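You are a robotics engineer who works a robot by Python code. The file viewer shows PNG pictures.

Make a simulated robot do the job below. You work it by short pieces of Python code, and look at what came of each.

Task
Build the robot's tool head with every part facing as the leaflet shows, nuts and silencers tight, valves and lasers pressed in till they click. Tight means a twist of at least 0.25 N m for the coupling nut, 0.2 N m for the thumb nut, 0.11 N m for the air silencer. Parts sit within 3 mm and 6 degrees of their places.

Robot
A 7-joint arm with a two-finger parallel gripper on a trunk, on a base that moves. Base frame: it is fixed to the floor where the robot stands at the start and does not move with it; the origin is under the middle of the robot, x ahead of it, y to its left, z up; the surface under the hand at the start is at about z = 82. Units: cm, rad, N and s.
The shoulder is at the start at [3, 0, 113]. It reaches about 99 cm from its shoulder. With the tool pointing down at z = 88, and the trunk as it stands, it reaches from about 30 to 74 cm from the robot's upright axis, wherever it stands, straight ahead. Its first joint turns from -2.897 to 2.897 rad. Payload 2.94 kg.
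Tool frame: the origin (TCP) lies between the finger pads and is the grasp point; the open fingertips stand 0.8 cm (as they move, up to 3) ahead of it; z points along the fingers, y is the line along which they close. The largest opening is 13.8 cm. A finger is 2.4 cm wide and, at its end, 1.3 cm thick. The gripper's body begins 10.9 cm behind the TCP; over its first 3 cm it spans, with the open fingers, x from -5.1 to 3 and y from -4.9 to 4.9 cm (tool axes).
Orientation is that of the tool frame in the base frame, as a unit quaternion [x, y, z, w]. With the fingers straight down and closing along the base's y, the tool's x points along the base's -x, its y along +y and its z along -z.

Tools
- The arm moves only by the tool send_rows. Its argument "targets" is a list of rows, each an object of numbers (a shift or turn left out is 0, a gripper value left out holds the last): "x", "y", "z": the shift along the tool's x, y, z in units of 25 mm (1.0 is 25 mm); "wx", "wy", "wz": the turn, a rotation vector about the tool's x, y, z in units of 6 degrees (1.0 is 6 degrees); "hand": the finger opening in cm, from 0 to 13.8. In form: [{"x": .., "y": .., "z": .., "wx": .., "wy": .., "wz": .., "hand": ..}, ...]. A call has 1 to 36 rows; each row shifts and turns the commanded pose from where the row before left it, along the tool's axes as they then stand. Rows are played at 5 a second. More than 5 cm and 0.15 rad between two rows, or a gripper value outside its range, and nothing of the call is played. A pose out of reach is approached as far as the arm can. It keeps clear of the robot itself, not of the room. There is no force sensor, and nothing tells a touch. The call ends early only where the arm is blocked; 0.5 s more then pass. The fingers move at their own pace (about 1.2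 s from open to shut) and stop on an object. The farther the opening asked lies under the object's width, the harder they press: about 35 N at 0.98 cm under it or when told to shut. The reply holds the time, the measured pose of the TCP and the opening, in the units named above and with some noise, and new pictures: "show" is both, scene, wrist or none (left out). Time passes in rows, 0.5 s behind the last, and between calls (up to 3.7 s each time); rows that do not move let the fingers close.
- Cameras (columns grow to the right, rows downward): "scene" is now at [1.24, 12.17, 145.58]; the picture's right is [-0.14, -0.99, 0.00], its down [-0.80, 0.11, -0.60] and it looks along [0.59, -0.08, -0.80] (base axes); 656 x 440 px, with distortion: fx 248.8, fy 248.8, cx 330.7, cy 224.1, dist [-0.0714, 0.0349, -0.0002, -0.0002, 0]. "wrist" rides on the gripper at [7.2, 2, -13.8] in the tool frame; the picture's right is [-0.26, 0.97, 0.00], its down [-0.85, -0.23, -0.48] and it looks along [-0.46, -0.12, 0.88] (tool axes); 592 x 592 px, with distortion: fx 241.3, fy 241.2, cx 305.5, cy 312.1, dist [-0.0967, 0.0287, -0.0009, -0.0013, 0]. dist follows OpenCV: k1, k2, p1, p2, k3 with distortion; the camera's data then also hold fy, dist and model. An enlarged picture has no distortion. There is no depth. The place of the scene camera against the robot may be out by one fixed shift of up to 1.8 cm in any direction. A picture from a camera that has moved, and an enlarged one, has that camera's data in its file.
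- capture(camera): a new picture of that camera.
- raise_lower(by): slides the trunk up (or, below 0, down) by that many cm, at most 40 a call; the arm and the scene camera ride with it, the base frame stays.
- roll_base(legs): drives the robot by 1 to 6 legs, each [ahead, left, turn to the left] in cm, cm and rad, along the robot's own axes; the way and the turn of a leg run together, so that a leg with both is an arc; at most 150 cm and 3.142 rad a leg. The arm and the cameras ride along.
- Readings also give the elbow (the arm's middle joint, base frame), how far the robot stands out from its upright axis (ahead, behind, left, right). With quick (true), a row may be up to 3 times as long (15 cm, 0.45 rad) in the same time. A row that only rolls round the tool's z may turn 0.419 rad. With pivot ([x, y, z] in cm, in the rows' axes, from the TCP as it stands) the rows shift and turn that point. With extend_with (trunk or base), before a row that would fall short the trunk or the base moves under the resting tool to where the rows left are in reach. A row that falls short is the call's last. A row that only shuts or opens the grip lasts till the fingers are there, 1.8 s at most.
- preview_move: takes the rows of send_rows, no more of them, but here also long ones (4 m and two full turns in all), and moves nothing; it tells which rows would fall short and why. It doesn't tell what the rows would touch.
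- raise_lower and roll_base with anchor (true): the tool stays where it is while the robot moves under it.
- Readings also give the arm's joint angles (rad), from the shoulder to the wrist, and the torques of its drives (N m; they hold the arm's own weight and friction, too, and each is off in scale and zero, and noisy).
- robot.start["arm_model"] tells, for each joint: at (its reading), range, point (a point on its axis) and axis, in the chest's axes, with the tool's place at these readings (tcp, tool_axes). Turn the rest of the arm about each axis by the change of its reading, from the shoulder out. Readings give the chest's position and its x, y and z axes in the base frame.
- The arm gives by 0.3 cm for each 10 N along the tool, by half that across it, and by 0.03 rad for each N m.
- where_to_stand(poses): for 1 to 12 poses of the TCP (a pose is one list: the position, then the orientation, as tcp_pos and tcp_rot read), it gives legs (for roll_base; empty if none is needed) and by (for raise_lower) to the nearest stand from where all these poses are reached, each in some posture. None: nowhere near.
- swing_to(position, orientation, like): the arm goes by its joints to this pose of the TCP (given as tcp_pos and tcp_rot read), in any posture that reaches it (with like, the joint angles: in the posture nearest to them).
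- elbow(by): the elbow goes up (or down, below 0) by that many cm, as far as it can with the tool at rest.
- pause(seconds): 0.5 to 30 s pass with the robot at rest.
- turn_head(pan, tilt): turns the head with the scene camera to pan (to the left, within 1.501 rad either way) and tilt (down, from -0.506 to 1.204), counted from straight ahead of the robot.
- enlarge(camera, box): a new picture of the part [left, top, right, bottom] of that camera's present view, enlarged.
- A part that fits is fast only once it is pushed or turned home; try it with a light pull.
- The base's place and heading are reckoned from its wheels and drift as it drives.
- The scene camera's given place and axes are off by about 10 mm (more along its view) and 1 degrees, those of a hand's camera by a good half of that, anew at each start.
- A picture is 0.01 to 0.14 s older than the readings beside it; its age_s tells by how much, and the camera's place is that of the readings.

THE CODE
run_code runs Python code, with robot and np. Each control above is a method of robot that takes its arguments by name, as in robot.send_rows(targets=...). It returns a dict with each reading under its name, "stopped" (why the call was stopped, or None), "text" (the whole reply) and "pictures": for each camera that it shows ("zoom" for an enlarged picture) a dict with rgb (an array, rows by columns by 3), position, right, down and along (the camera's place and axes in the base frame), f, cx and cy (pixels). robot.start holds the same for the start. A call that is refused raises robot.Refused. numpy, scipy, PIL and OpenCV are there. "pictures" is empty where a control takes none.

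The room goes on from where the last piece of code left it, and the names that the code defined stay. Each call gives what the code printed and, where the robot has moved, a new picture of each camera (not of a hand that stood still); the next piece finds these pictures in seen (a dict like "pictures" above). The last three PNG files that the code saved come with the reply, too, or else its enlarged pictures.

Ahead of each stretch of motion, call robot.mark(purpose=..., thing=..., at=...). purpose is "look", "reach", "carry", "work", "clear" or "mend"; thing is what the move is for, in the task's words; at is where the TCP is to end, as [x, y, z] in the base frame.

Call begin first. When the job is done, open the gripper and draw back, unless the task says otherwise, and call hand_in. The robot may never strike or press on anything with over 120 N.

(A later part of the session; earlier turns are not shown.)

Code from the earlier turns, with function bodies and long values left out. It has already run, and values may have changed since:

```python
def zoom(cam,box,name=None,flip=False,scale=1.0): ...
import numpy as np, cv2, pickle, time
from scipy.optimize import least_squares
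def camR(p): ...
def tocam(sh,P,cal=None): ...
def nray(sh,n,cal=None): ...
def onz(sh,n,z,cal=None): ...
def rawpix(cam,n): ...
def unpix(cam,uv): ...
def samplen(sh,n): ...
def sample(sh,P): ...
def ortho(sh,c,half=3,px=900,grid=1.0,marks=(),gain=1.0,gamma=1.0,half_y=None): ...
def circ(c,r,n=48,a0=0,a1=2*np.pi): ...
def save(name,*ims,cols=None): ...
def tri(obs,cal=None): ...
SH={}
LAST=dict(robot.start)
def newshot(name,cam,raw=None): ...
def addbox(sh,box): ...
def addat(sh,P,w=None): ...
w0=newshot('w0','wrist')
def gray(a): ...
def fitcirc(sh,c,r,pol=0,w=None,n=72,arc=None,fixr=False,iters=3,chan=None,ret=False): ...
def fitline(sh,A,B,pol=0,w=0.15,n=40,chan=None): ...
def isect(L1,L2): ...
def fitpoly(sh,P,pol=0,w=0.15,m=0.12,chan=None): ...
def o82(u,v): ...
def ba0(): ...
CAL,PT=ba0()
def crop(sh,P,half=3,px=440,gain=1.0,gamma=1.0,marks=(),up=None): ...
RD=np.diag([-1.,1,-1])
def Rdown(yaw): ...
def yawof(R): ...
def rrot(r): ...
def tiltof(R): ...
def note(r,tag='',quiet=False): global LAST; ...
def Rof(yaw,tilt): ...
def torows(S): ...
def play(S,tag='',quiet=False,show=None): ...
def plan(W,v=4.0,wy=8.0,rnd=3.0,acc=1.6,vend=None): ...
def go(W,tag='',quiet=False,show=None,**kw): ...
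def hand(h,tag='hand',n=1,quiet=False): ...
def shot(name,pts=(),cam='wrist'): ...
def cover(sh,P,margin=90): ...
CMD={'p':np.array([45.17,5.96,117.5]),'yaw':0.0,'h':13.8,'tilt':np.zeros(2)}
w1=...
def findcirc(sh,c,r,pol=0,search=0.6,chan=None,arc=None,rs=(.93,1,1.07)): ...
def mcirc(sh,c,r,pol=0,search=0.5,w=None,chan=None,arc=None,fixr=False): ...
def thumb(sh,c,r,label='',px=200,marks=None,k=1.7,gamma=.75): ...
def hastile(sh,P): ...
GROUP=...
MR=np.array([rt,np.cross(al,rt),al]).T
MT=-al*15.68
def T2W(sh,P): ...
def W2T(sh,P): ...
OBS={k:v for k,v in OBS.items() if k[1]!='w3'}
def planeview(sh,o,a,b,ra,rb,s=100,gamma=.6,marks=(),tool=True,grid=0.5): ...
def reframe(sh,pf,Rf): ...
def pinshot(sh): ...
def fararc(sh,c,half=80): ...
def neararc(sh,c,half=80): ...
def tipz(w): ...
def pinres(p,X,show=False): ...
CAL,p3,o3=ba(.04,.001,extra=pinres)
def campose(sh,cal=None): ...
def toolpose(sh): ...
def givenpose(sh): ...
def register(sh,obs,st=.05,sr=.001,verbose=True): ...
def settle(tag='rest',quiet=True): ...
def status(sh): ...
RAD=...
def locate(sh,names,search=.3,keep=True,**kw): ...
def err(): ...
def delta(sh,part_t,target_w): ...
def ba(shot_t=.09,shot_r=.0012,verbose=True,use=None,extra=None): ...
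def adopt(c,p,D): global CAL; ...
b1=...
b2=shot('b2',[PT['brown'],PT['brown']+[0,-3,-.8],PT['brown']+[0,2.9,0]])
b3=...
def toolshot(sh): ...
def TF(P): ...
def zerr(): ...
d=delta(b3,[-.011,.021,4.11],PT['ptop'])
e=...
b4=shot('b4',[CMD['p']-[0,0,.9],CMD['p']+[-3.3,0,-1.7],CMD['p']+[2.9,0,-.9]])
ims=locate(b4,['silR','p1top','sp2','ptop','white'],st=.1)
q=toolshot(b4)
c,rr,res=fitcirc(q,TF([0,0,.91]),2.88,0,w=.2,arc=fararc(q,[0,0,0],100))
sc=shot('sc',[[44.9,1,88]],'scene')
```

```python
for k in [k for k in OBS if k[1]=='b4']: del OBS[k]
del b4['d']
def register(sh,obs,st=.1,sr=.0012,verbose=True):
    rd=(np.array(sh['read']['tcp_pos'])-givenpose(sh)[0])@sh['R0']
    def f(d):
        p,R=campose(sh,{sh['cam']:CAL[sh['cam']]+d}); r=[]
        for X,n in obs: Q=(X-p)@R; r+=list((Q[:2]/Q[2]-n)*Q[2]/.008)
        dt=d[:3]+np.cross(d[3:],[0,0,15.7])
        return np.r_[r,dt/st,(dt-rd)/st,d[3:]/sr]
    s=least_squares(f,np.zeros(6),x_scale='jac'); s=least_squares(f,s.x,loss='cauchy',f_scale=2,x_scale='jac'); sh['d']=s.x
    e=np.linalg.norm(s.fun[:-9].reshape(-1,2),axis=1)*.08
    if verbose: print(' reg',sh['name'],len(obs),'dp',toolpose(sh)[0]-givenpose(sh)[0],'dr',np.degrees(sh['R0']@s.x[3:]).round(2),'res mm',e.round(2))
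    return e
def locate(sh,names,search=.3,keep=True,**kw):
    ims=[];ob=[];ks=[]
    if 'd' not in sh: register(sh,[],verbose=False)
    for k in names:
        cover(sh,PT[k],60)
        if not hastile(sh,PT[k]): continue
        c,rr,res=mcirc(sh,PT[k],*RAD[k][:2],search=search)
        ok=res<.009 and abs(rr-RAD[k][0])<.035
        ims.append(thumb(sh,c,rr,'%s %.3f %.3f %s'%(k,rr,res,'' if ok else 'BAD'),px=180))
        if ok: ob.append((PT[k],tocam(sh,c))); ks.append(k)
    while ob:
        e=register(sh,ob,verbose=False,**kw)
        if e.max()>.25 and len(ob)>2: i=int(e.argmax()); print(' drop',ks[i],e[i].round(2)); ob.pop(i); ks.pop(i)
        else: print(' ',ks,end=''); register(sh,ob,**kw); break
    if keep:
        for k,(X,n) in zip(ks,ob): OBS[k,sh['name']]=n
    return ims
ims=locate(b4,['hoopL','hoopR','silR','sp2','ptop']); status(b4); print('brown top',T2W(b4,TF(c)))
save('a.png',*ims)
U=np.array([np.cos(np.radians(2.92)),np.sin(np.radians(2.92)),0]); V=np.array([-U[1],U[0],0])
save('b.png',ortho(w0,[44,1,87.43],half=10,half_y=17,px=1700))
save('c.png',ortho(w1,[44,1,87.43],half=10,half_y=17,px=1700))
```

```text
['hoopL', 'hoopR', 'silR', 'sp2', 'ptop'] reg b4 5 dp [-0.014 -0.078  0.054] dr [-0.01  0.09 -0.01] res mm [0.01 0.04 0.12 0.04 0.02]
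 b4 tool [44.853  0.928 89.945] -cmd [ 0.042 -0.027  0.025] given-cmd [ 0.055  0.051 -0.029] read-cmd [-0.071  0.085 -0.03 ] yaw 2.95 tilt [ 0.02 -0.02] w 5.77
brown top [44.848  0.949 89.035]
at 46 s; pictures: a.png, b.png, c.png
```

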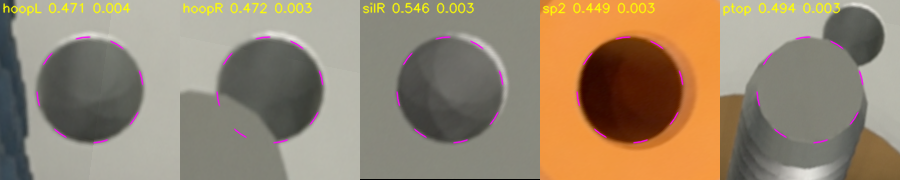

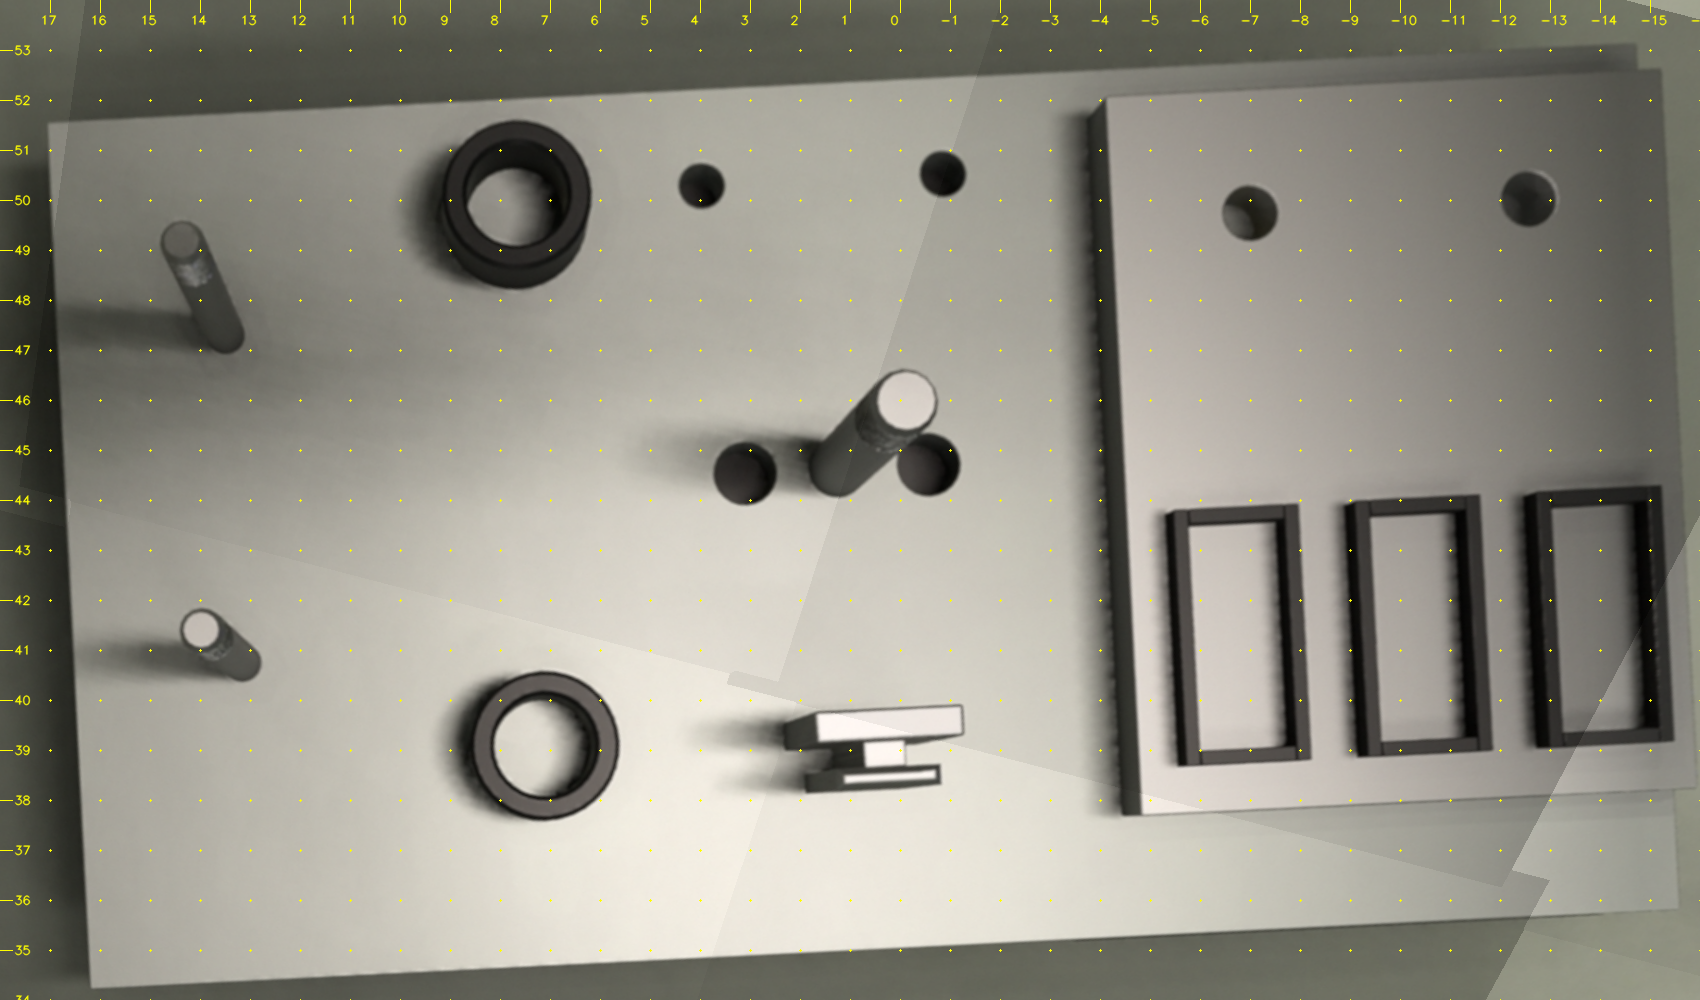

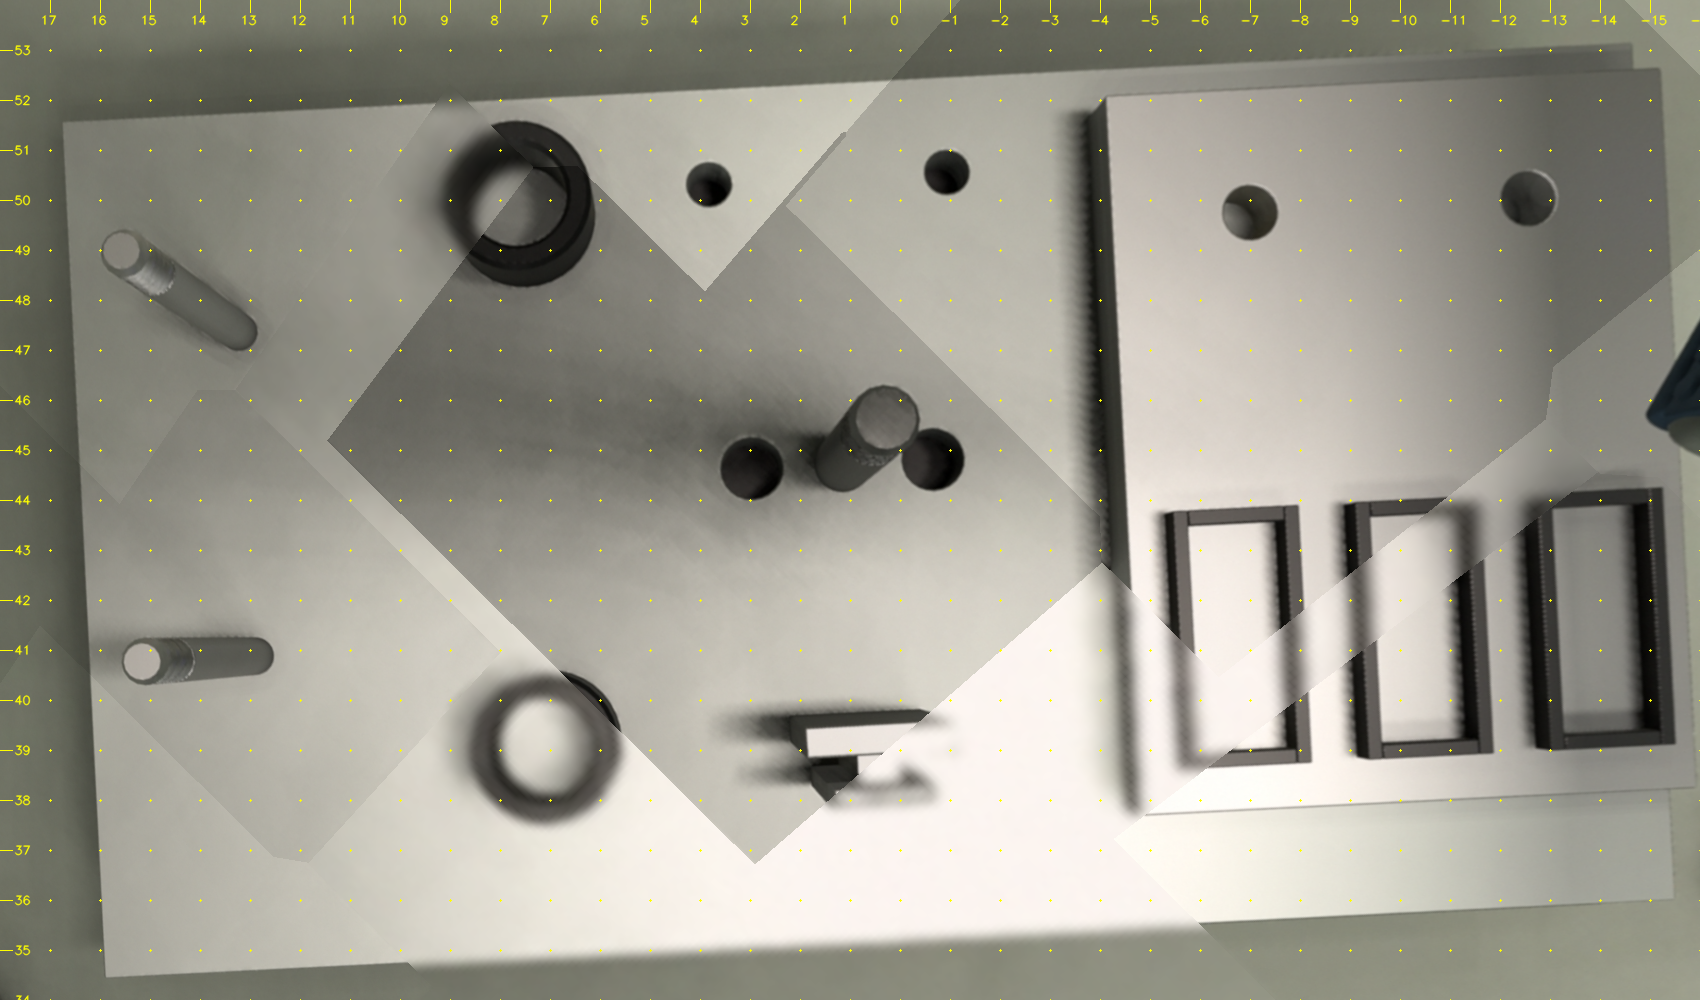

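```python
PT.update({'p2top':np.array([47.65,13.66,93.04]),'lasF':np.array([39.1,7.1,87.6]),'lasB':np.array([50.1,7.65,87.6])})
for P in (PT['p2top'],PT['lasF'],[39,.7,90],[39,.7,87],[41.3,-6.8,87.7],[41.5,-10.4,87.7],[41.7,-14,87.7],[43.5,-6.8,87.7],[39,-6.8,87.7],[39.3,-14,87.7],[34.2,16.5,85.83],[35.8,-16.3,85.83],[60.5,-34,88],[56,-36,85],[56,-41,85]): cover(b4,P)
RAD.update({'p2top':(.296,0),'lasF':(1.08,0),'lasB':(1.08,0)})
ims=[];T2={}
for k in ('p2top','lasF','lasB'):
    for sn in ('w0','w1','w2','h1','h2','h3','h4','h5','b3','b4','s0'):
        sh=SH[sn]
        if not hastile(sh,PT[k]): continue
        if k=='p2top': c,rr,res=mcirc(sh,PT[k],.296,0,search=.2,w=.04)
        else: c,rr,res=fitcirc(sh,PT[k],1.47,1,w=.15,arc=fararc(sh,PT[k],80))
        T2[k,sn]=tocam(sh,c); ims.append(thumb(sh,c,rr,'%s %s %.3f %.3f'%(k,sn,rr,res),px=240,k=1.5,gamma=.55))
save('a.png',*ims,cols=7)
save('b.png',ortho(b4,[41.5,-10.4,87.7],half=3.5,half_y=6,px=1500,gamma=.7))
save('c.png',ortho(b4,[39,.7,90.0],half=2.2,px=700,gamma=1.2,grid=.5),ortho(w0,[39,.7,90.0],half=2.2,px=700,gamma=1.2,grid=.5))
```

```text
at 46 s; pictures: a.png, b.png, c.png
```

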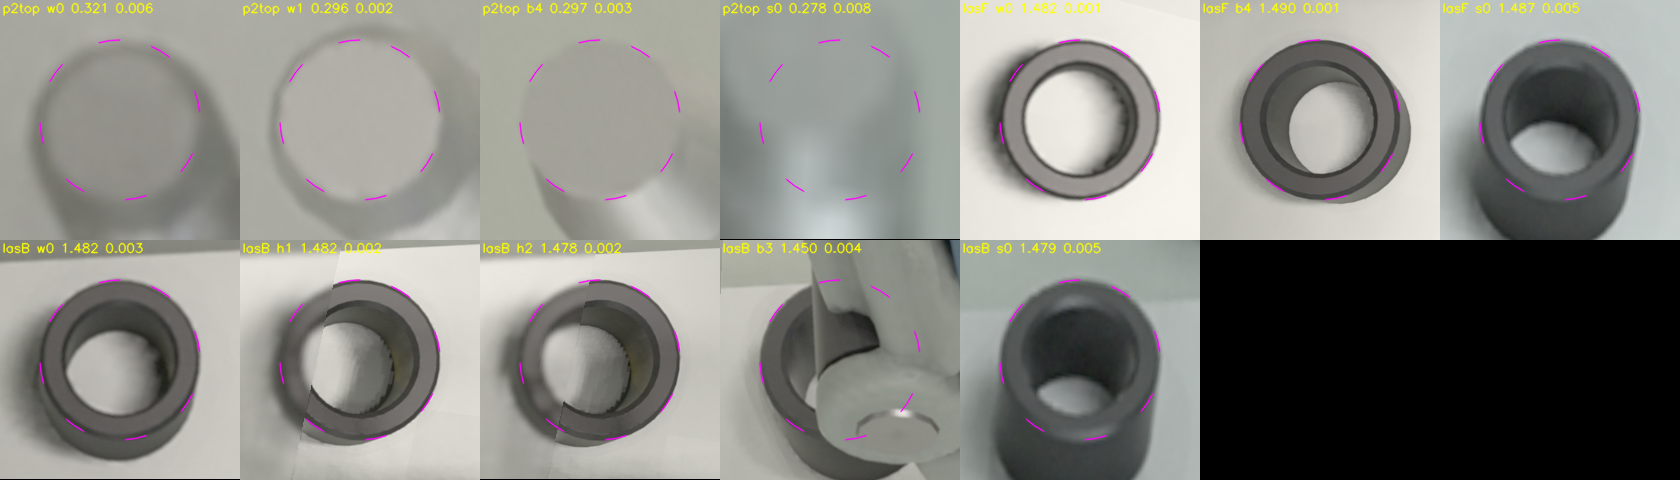

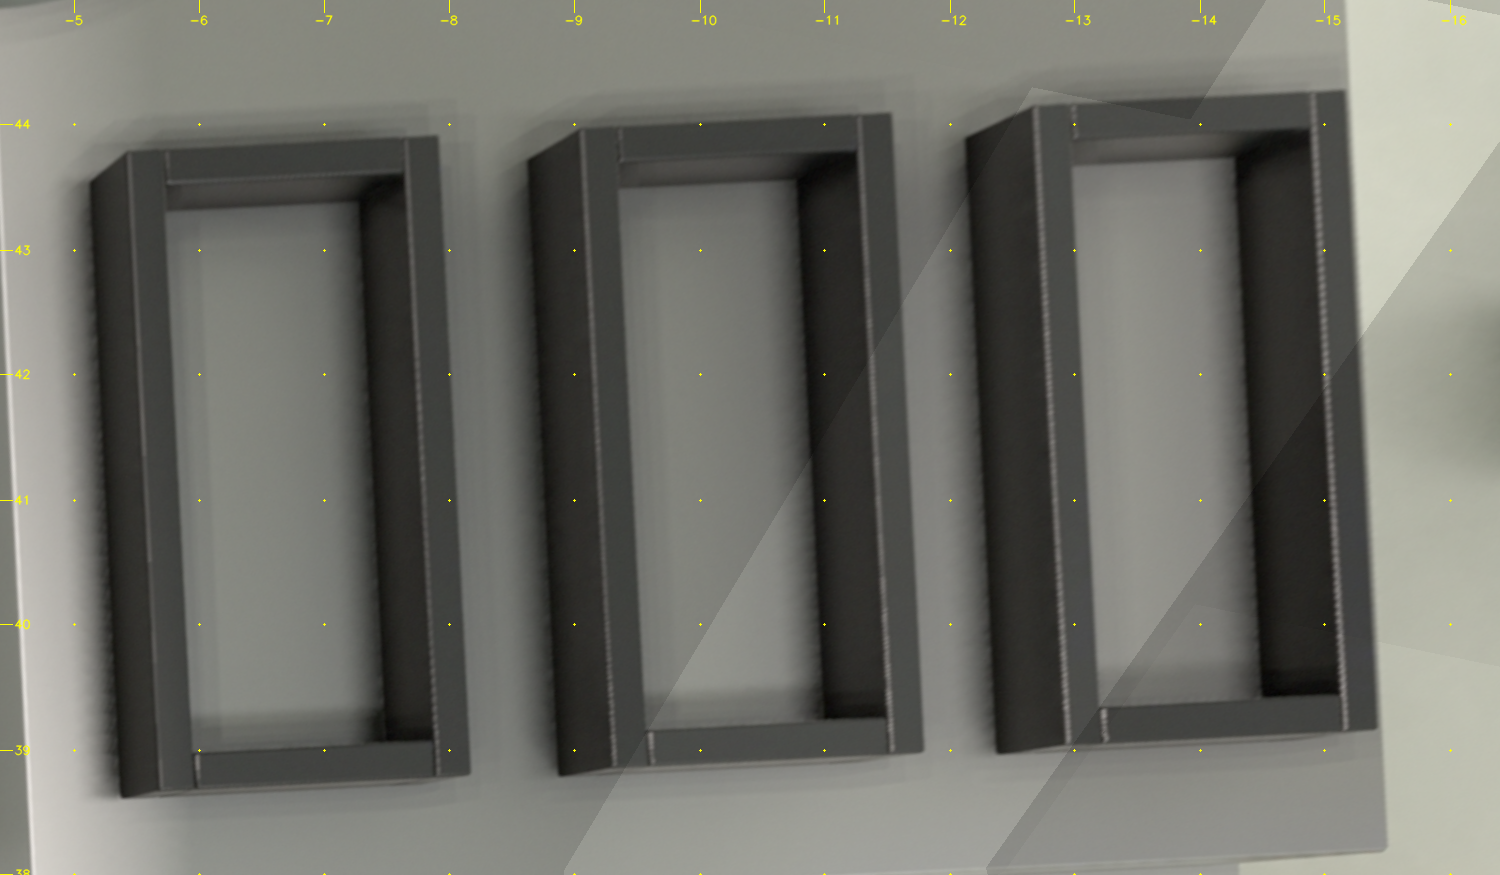

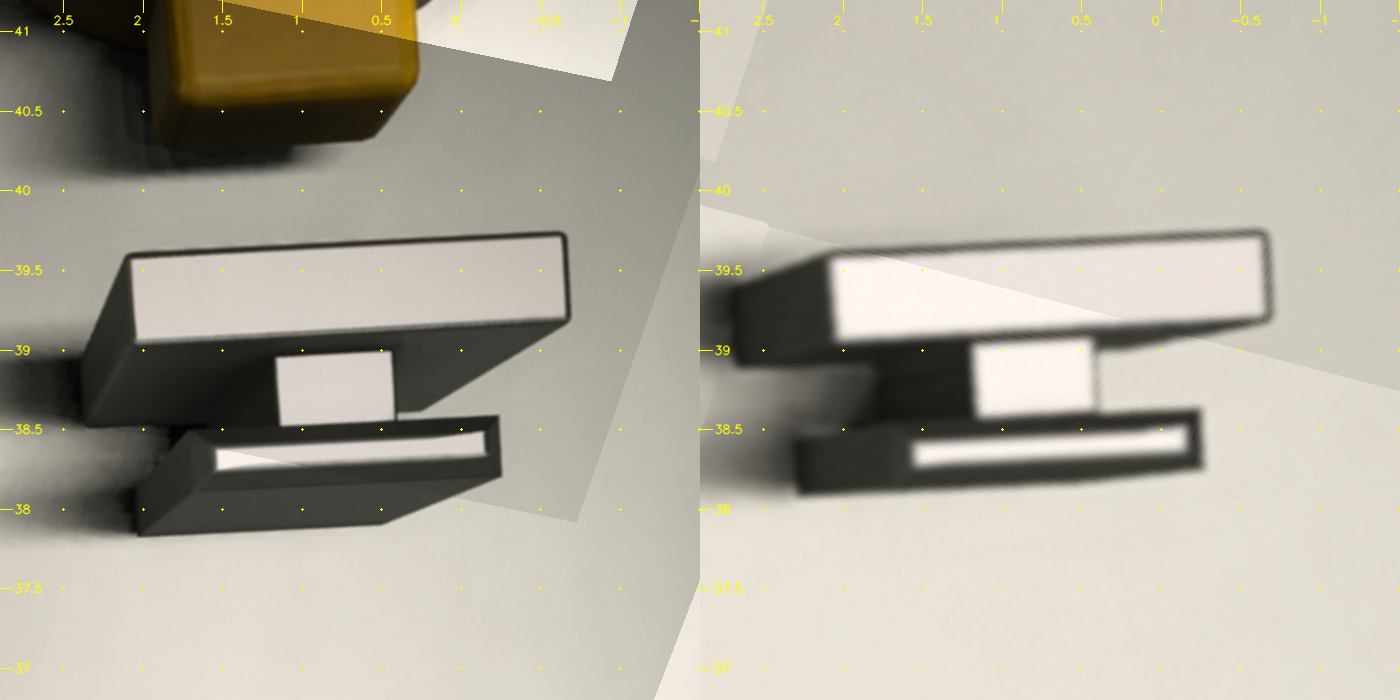

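```python
for k,sn in (('p2top','w1'),('p2top','b4')): OBS[k,sn]=T2[k,sn]
for k,sns in (('lasF',('w0','b4','s0')),('lasB',('w0','h1','h2','s0'))):
    for sn in sns:
        sh=SH[sn]; c0=onz(sh,T2[k,sn],PT[k][2]); c,rr,res=fitcirc(sh,c0,1.483,1,w=.06,arc=fararc(sh,c0,80),fixr=True); OBS[k,sn]=tocam(sh,c)
GROUP.update({'lasF':'las','lasB':'las','p1top':'stud','p2top':'stud'})
RAD['lasF']=RAD['lasB']=(1.483,1,'far')
CORN={'cFL':(1,-1),'cBL':(-1,-1),'cFR':(1,1),'cBR':(-1,1)}
def fitcorner(sh,P,su,sv,L=2.5,w=.15):
    l1=fitline(sh,P+U*su*.25,P+U*su*L,0,w); l2=fitline(sh,P+V*sv*.25,P+V*sv*L,0,w); return isect(l1,l2),max(l1[2],l2[2])
for k,c0 in (('cFL',[34.2,16.2,87.43]),('cBL',[51.55,17.03,87.43]),('cFR',[35.85,-15.55,87.43]),('cBR',[53.15,-14.72,87.43])): PT[k]=onz(w0,tocam(w0,c0),85.83); GROUP[k]='plate'
ims=[]
for k in CORN:
    for sn in ('w0','w1','w2','w3b','b3','b4','h1','h3'):
        sh=SH[sn]
        if not hastile(sh,PT[k]): continue
        c,res=fitcorner(sh,PT[k],*CORN[k],L=(2.0 if k!='cBR' else .5)); T2[k,sn]=tocam(sh,c)
        ims.append(thumb(sh,c,.6,'%s %s %.3f'%(k,sn,res),marks=[c])); print(k,sn,c,round(res,4))
save('a.png',*ims,cols=8)
robot.mark(purpose='clear',thing='brown coupling',at=[44.85,.95,97])
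hand(7.0,'open')
robot.mark(purpose='reach',thing='blue disc',at=[40.08,-31.9,85.05])
go([dict(z=94,v=2.5),dict(p=[44.8,.5,98],r=1.5),dict(p=[41,-24,96.5],r=4),dict(p=[40.08,-31.9,92],r=2),dict(p=[40.08,-31.9,87.5],v=2)],'over blue',v=4.3); settle()
k1=shot('k1',[PT['bdisc'],PT['bdisc']+[2.7,0,0],PT['bdisc']+[-2.7,0,0],[44.2,-25.3,86],[56,-36,85],[56,-41,85],[60.5,-34,88]]); ims=locate(k1,['bdisc','sp2','silR']); status(k1)
c,rr,res=fitcirc(k1,[*PT['bdisc'][:2],82.85],2.75,0,w=.3); print(c,rr,res,W2T(k1,c))
save('b.png',ortho(k1,c,half=4.5,px=700,marks=[circ(c,rr)]),*ims)
```

```text
cFL w0 [34.118 16.455 85.83 ] 0.0017
cFL w1 [34.113 16.448 85.83 ] 0.001
cFL b3 [34.128 16.478 85.83 ] 0.0116
cFL b4 [34.111 16.458 85.83 ] 0.0009
cFL h3 [34.124 16.45  85.83 ] 0.003
cBL w0 [52.059 17.343 85.83 ] 0.0042
cBL w1 [52.058 17.352 85.83 ] 0.0014
cBL b4 [52.073 17.271 85.83 ] 0.0169
cFR w0 [ 35.783 -16.459  85.83 ] 0.004
cFR w1 [ 35.771 -16.462  85.83 ] 0.0021
cFR w2 [ 35.765 -16.47   85.83 ] 0.0009
cFR b3 [ 35.779 -16.471  85.83 ] 0.0025
cFR b4 [ 35.768 -16.484  85.83 ] 0.0063
cFR h1 [ 35.749 -16.462  85.83 ] 0.0098
cFR h3 [ 35.893 -16.487  85.83 ] 0.0328
cBR w0 [ 53.73  -15.568  85.83 ] 0.0044
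cBR w1 [ 53.722 -15.589  85.83 ] 0.0016
cBR w2 [ 53.711 -15.547  85.83 ] 0.0005
cBR b3 [ 53.701 -15.437  85.83 ] 0.0289
cBR b4 [ 53.626 -15.435  85.83 ] 0.039
cBR h1 [ 53.727 -15.573  85.83 ] 0.0031
cBR h3 [ 53.719 -15.546  85.83 ] 0.0016
open t=46.5 p [44.73  0.97 89.86] err [-0.081  0.015 -0.06 ] yaw 2.8 (+0.18) tilt [0.11 0.12] w 7.03 j7 -0.164 tq [-0.26, -13.01, -0.59, -4.95, 0.03, 0.22, 0.09]
over blue t=50.0 p [ 40.11 -31.99  87.37] err [ 0.03 -0.09 -0.13] yaw 2.8 (+0.18) tilt [-0.    0.11] w 7.03 j7 -0.997 tq [-0.1, -16.36, -1.01, -4.86, 0.08, 0.02, 0.0]
  ['bdisc', 'sp2', 'silR'] reg k1 3 dp [-0.069 -0.071 -0.049] dr [-0.07  0.06 -0.05] res mm [0.07 0.12 0.05]
 k1 tool [ 40.012 -31.976  87.489] -cmd [-0.068 -0.076 -0.011] given-cmd [ 0.001 -0.004  0.038] read-cmd [ 0.05 -0.08 -0.12] yaw 2.92 tilt [ 0.03 -0.09] w 7.03
[ 39.98  -31.863  82.85 ] 2.65684958102435 0.04560567203936233 [0.029 0.122 4.639]
at 50 s; pictures: scene, wrist, a.png
```

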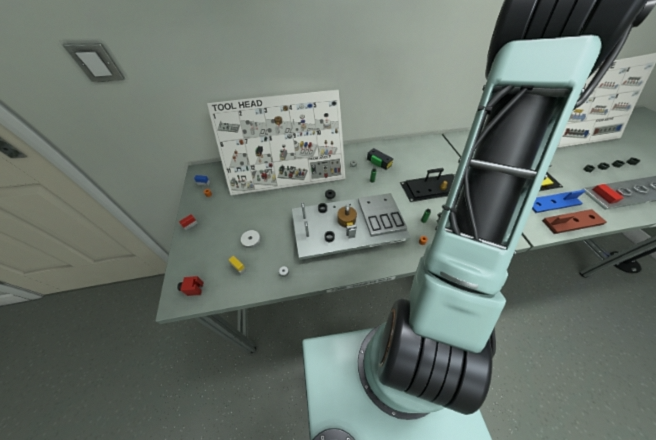

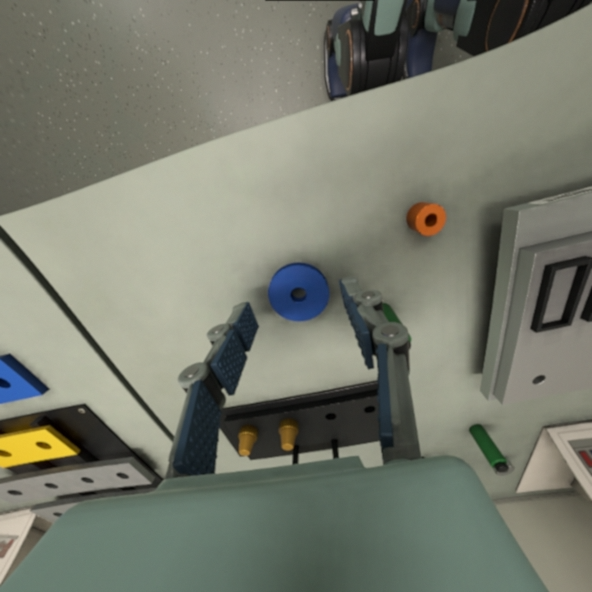

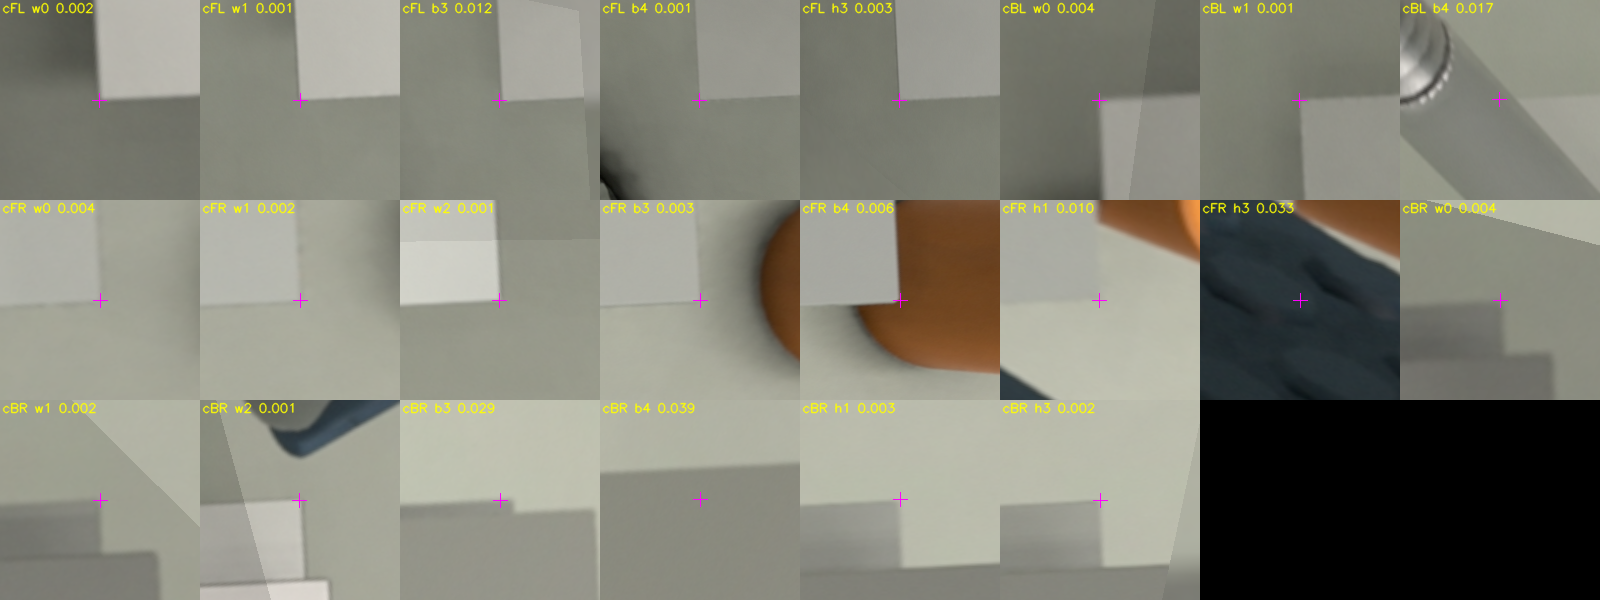

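```python
for k,sns in (('cFL',('w0','w1','b4','h3')),('cBL',('w0','w1')),('cFR',('w0','w1','w2','b3','b4'))):
    for sn in sns: OBS[k,sn]=T2[k,sn]
    PT[k]=onz(w1,T2[k,'w1'],85.83); RAD[k]=(0,0,'corner')
def mfeat(sh,k,search=.3):
    kind=RAD[k][2] if len(RAD[k])>2 else 'hole'
    if kind=='corner':
        c,res=fitcorner(sh,PT[k],*CORN[k],L=2.0,w=search); return c,.5,res,res<.007
    if kind=='far':
        c,rr,res=fitcirc(sh,PT[k],RAD[k][0],RAD[k][1],w=search,arc=fararc(sh,PT[k],80),fixr=True,iters=4); return c,rr,res,res<.007
    c,rr,res=mcirc(sh,PT[k],*RAD[k][:2],search=search); return c,rr,res,res<.009 and abs(rr-RAD[k][0])<.035
def locate(sh,names,search=.3,keep=True,**kw):
    ims=[];ob=[];ks=[]
    if 'd' not in sh: register(sh,[],verbose=False)
    for k in names:
        cover(sh,PT[k],60)
        if len(RAD[k])>2 and RAD[k][2]=='far':
            a=np.radians(np.mean(fararc(sh,PT[k]))); 
            for da in (-1.2,0,1.2): cover(sh,PT[k]+RAD[k][0]*np.array([np.cos(a+da),np.sin(a+da),0]),15)
        if not hastile(sh,PT[k]): continue
        c,rr,res,ok=mfeat(sh,k,search)
        ims.append(thumb(sh,c,rr,'%s %.3f %.3f %s'%(k,rr,res,'' if ok else 'BAD'),px=180,marks=[c] if k in CORN else None))
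        if ok: ob.append((PT[k],tocam(sh,c))); ks.append(k)
    while ob:
        e=register(sh,ob,verbose=False,**kw)
        if e.max()>.25 and len(ob)>2: i=int(e.argmax()); print(' drop',ks[i],e[i].round(2)); ob.pop(i); ks.pop(i)
        else: print(' ',ks,end=''); register(sh,ob,**kw); break
    if keep:
        for k,(X,n) in zip(ks,ob): OBS[k,sh['name']]=n
    return ims
c,p,D=ba(extra=pinres); pinres(c['wrist'],None,True)
for k in p: print(k,p[k],p[k]-PT[k])
adopt(c,p,D); status(k1)
c,rr,res=fitcirc(k1,[*PT['bdisc'][:2],82.85],2.6,0,w=.2,arc=fararc(k1,PT['bdisc'],100)); print(c,rr,res,W2T(k1,c))
save('k1.png',ortho(k1,c,half=4.5,px=700,marks=[circ(c,rr)]))
```

```text
cost 56.1 n 132 wrist [ 0.612 -0.771 -0.607] [-0.001  0.222 -0.514] sd [0.013 0.024 0.021] scene [-0.263  0.987 -1.67 ] [0.146 0.232 0.557]
{'b1': 0.05, 'b2': 0.01, 'b3': 0.09, 'b4': 0.19, 'g1': 0.06, 'g2': 0.06, 'g3': 0.02, 'h1': 0.17, 'h2': 0.06, 'h3': 0.07, 'h4': 0.07, 'h5': 0.13, 'k1': 0.12, 's0': 0.09, 'w0': 0.12, 'w1': 0.15, 'w2': 0.14, 'w3b': 0.12}
w0 0 [ 1.308  8.325 -2.74 ] [ 1.308 -8.325 -2.743]
w0 1 [ 1.308  8.42  -6.767] [ 1.308 -8.426 -6.761]
w1 0 [ 1.308  5.926 -1.043] [ 1.308 -5.94  -1.058]
w3b 0 [ 1.308  3.214 -0.574] [ 1.308 -3.215 -0.571]
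w3b 1 [ 1.308  3.311 -4.601] [ 1.308 -3.315 -4.595]
b 1.3083348684461962 [-6.663  2.822  3.026] cam [  7.971   2.788 -13.961]
bdisc [ 40.081 -31.868  82.791] [ 0.006  0.029 -0.021]
boxA [ 71.789 -20.294  85.401] [-0.021  0.057  0.036]
boxB [ 77.089 -16.028  85.401] [-0.025  0.056  0.037]
brown [51.231 43.081 85.098] [-0.03   0.017  0.047]
cBL [52.042 17.375 85.853] [-0.016  0.022  0.023]
cFL [34.104 16.465 85.849] [-0.009  0.018  0.019]
cFR [ 35.782 -16.427  85.854] [0.011 0.035 0.024]
cnut [59.072  3.935 83.582] [-0.012  0.033  0.026]
dowL [44.776  2.915 85.851] [-0.009  0.024  0.019]
dowR [44.972 -0.882 85.849] [-0.007  0.025  0.019]
hoopL [50.743  3.818 85.85 ] [-0.012  0.026  0.02 ]
hoopR [50.996 -1.175 85.849] [-0.01   0.028  0.017]
lasB [50.047  7.683 87.57 ] [-0.053  0.033 -0.03 ]
lasF [39.064  7.132 87.571] [-0.036  0.032 -0.029]
p1top [40.85  13.321 93.071] [-0.018  0.011  0.028]
p2top [47.637 13.667 93.075] [-0.013  0.007  0.035]
ptop [44.878  1.008 92.961] [-0.013  0.02   0.017]
silL [49.79  -7.047 87.229] [-0.007  0.03   0.015]
silR [ 50.076 -12.644  87.226] [-0.006  0.032  0.014]
sp2 [ 35.799 -21.281  83.797] [ 0.011  0.028 -0.005]
tn1 [31.886 21.149 83.588] [-0.015  0.011  0.028]
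tn2 [74.088 -7.587 83.587] [-0.012  0.044  0.028]
white [44.749 30.969 83.062] [-0.021  0.017  0.034]
 k1 tool [ 40.046 -31.952  87.47 ] -cmd [-0.034 -0.052 -0.03 ] given-cmd [ 0.001 -0.004  0.038] read-cmd [ 0.05 -0.08 -0.12] yaw 2.92 tilt [ 0.05 -0.05] w 7.03
[ 40.061 -31.862  82.85 ] 2.5814303776166785 0.0023455764827719546 [-0.016  0.093  4.62 ]
at 50 s; pictures: k1.png
```

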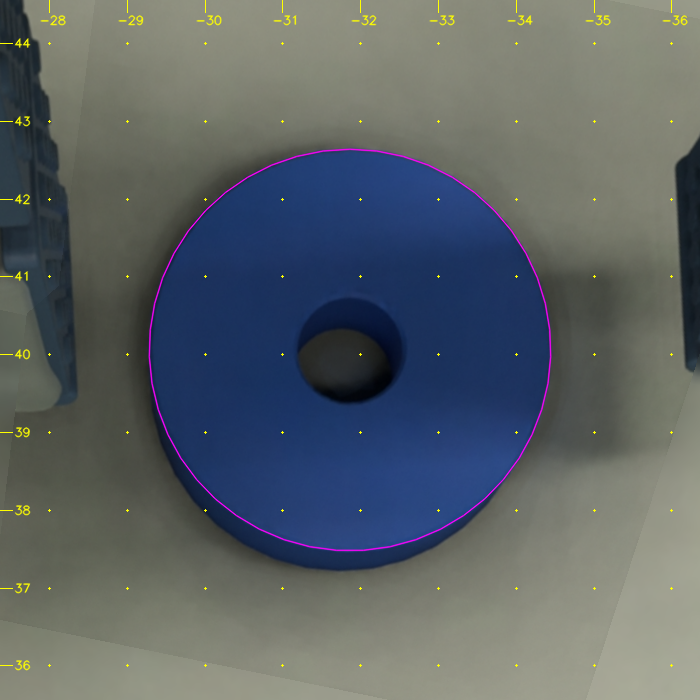

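```python
d=delta(k1,[0,0,4.62],c)
go(dict(p=[CMD['p'][0]+d[0],CMD['p'][1]+d[1],85.1],h=6.4,v=1.4),'at blue')
hand(4.2,'grip')
k2=shot('k2',[PT['bdisc'],PT['bdisc']+[2.6,0,0],PT['bdisc']+[-2.6,0,0]]); ims=locate(k2,['sp2','silR','cFR']); status(k2)
c,rr,res=fitcirc(k2,[*PT['bdisc'][:2],82.83],2.58,0,w=.2,arc=fararc(k2,PT['bdisc'],100)); print(c,rr,res,W2T(k2,c)); zt=W2T(k2,c)[2]
robot.mark(purpose='carry',thing='blue disc',at=[44.88,1.0,92.3])
go([dict(z=89,v=2,r=1.5),dict(p=[41.5,-22,97.5]),dict(p=[44.7,-.5,98.8],r=2),dict(p=[44.85,1.0,96.65],v=1.5)],'over post',v=4.3); settle()
def inhand(sh,z,r,c0=(0,0),half=100,w=.2,fixr=False,pol=0,arc=None):
    q=toolshot(sh); c=TF([c0[0],c0[1],z])
    for a in (-1.4,0,1.4): cover(sh,T2W(sh,[c0[0]-r*np.cos(a),c0[1]+r*np.sin(a),z]),25)
    c,rr,res=fitcirc(q,c,r,pol,w=w,arc=arc if arc is not None else fararc(q,c,half),fixr=fixr); print(' in hand',TF(c),'r %.3f res %.3f'%(rr,res))
    return TF(c),ortho(q,c,half=r*1.5+.3,px=600,gamma=.7,marks=[circ(c,rr)[i:i+3] for i in range(0,46,4)],grid=.5 if r<2 else 1)
k3=shot('k3'); ims=locate(k3,['silR','p1top','p2top','lasF','cFL','cFR','sp2']); status(k3)
pc,im=inhand(k3,zt,2.58); d=delta(k3,pc+[0,0,1],PT['ptop']); print(d)
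save('a.png',*ims); save('b.png',im)
```

```text
at blue t=51.6 p [ 40.24 -31.63  85.01] err [ 0.149  0.176 -0.09 ] yaw 2.8 (+0.18) tilt [-0.    0.11] w 6.45 j7 -1.002 tq [0.32, -16.07, -0.98, -5.05, 0.14, 0.04, 0.07]
grip t=52.4 p [ 40.25 -31.63  85.02] err [ 0.159  0.176 -0.08 ] yaw 2.8 (+0.18) tilt [-0.    0.11] w 5.17 j7 -1.002 tq [-0.07, -16.2, -0.99, -4.58, 0.05, 0.13, 0.07]
 drop cFR 4.6
  ['sp2', 'silR'] reg k2 2 dp [-0.03   0.087 -0.099] dr [-0.01  0.01 -0.01] res mm [0.01 0.01]
 k2 tool [ 40.196 -31.7    85.025] -cmd [ 0.105  0.106 -0.075] given-cmd [0.134 0.019 0.024] read-cmd [ 0.159  0.176 -0.08 ] yaw 2.90 tilt [0.06 0.03] w 5.17
[ 40.06  -31.686  82.83 ] 2.5414636174894194 0.004840494222112348 [0.137 0.02  2.195]
over post t=55.6 p [44.83  1.02 96.47] err [-0.02  0.02 -0.18] yaw 2.8 (+0.18) tilt [-0.    0.11] w 5.17 j7 -0.131 tq [0.51, -12.75, -0.04, -5.82, 0.16, 0.01, 0.0]
  ['silR', 'p1top', 'p2top', 'lasF', 'cFL', 'cFR', 'sp2'] reg k3 7 dp [ 0.041  0.015 -0.092] dr [ 0.06 -0.    0.05] res mm [0.04 0.03 0.03 0.03 0.02 0.02 0.02]
 k3 tool [44.787  1.    96.571] -cmd [-0.063  0.    -0.079] given-cmd [-0.104 -0.014  0.013] read-cmd [-0.03 -0.03 -0.16] yaw 2.92 tilt [0.05 0.01] w 5.17
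 in hand [0.179 0.03  2.195] r 2.575 res 0.003
[ 0.269 -0.013 -0.415]
at 56 s; pictures: scene, wrist, a.png, b.png
```

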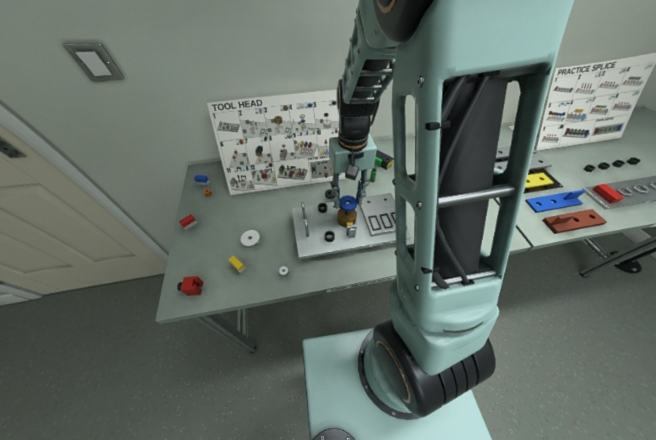

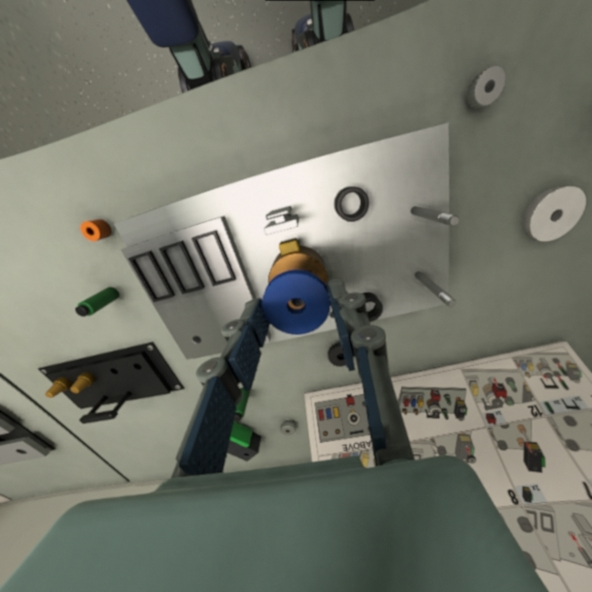

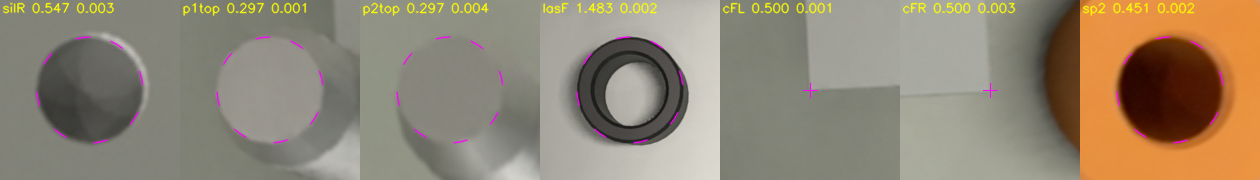

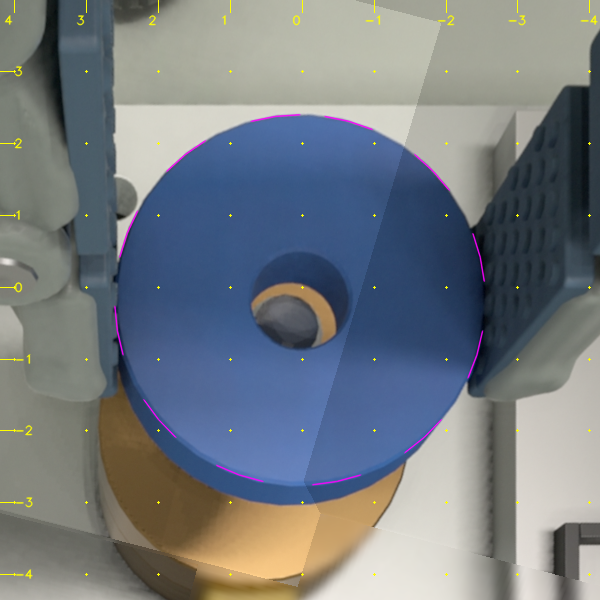

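```python
go([dict(p=CMD['p']+[d[0]-.01,d[1],-.2],v=.5,r=.08),dict(z=95.6,v=.6)],'enter'); e=zerr(); print(e)
if e[2]<.25:
    go([dict(z=93,v=1.5),dict(z=92.33,v=.6)],'seat'); print(zerr())
k4=shot('k4'); ims=locate(k4,['silR','hoopL','ptop','lasF','cFL','sp2']); status(k4)
pc,im=inhand(k4,zt,2.58); print(T2W(k4,pc))
save('b.png',im)
```

```text
enter t=57.1 p [45.1   0.92 95.57] err [-0.009 -0.067 -0.03 ] yaw 2.8 (+0.18) tilt [-0.    0.11] w 5.17 j7 -0.141 tq [-0.16, -12.35, 0.1, -6.01, 0.13, -0.01, 0.08]
[-0.013 -0.043 -0.021]
seat t=58.3 p [45.11  1.02 92.24] err [ 0.001  0.033 -0.09 ] yaw 2.8 (+0.18) tilt [-0.    0.11] w 5.17 j7 -0.162 tq [0.61, -12.44, -0.13, -5.62, 0.11, 0.19, 0.03]
[ 0.035  0.003 -0.002]
  ['silR', 'hoopL', 'ptop', 'lasF', 'cFL', 'sp2'] reg k4 6 dp [-0.06   0.049 -0.124] dr [-0.05  0.01  0.01] res mm [0.04 0.2  0.01 0.13 0.03 0.04]
 k4 tool [45.118  1.008 92.292] -cmd [ 0.009  0.022 -0.038] given-cmd [ 0.069 -0.027  0.085] read-cmd [ 0.001  0.033 -0.09 ] yaw 2.95 tilt [ 0.08 -0.  ] w 5.17
 in hand [0.185 0.027 2.195] r 2.577 res 0.002
[44.935  1.025 90.097]
at 58 s; pictures: scene, wrist, b.png
```

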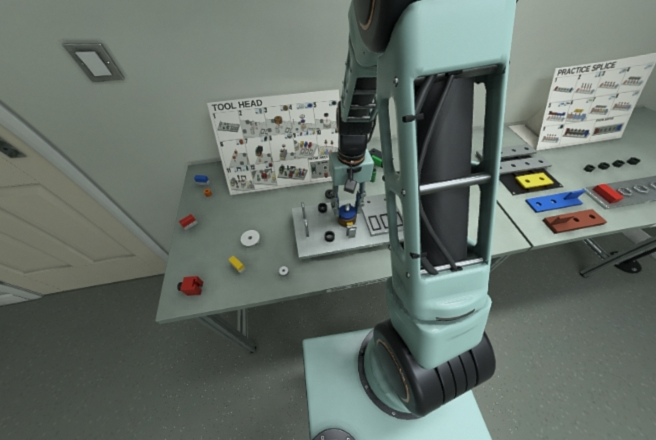

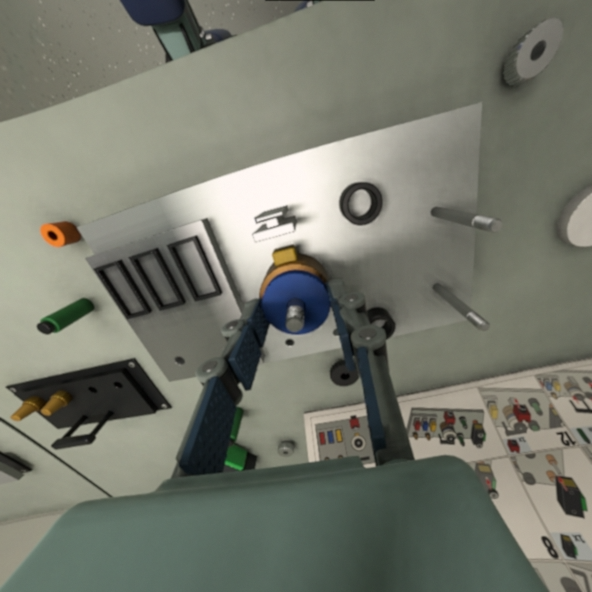

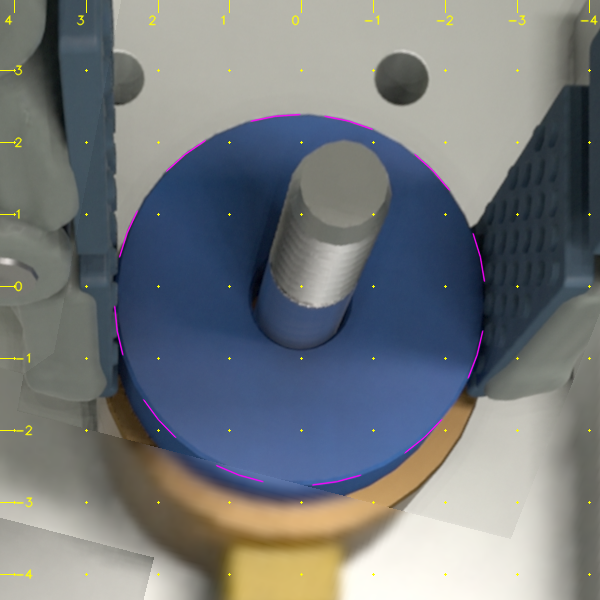

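```python
robot.mark(purpose='clear',thing='blue disc',at=[45.1,1,97])
hand(6.4,'open')
robot.mark(purpose='reach',thing='white disc',at=[44.75,30.97,85.1])
go([dict(z=95.5,v=2.5),dict(p=[45.1,2,98.3],r=1.5),dict(p=[44.8,23,98.3],h=7.2,r=4),dict(p=[44.75,30.97,92],r=2),dict(p=[44.75,30.97,86.7],v=2)],'over white',v=4.3); settle()
k5=shot('k5',[PT['white'],PT['white']+[2.9,0,0],PT['white']+[-2.9,0,0],[36,34,85],[31.7,45,86],[55,50,85]]); ims=locate(k5,['white','tn1','cFL','cBL']); status(k5)
c,rr,res=fitcirc(k5,[*PT['white'][:2],83.07],2.88,0,w=.2,arc=fararc(k5,PT['white'],100)); print(c,rr,res,W2T(k5,c))
save('b.png',ortho(k5,c,half=4.5,px=600,marks=[circ(c,rr)]),*ims[:3])
```

```text
open t=58.8 p [45.12  1.02 92.24] err [ 0.011  0.033 -0.09 ] yaw 2.8 (+0.18) tilt [-0.    0.11] w 6.36 j7 -0.162 tq [0.05, -13.07, -0.15, -4.95, 0.06, 0.1, 0.06]
over white t=62.0 p [44.96 30.97 86.81] err [0.21 0.   0.11] yaw 2.8 (+0.18) tilt [-0.12  0.11] w 7.28 j7 0.517 tq [0.67, -18.03, 0.05, -5.57, 0.06, 0.08, 0.01]
  ['white', 'tn1', 'cFL', 'cBL'] reg k5 4 dp [ 0.01  -0.008 -0.089] dr [ 0.08  0.01 -0.06] res mm [0.06 0.12 0.09 0.01]
 k5 tool [44.848 30.901 86.797] -cmd [ 0.098 -0.069  0.097] given-cmd [ 0.088 -0.061  0.186] read-cmd [ 0.25 -0.03  0.16] yaw 2.89 tilt [-0.01  0.08] w 7.28
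[44.738 30.974 83.07 ] 2.8859337069941366 0.0022990809929149154 [0.106 0.073 3.727]
at 63 s; pictures: scene, wrist
```

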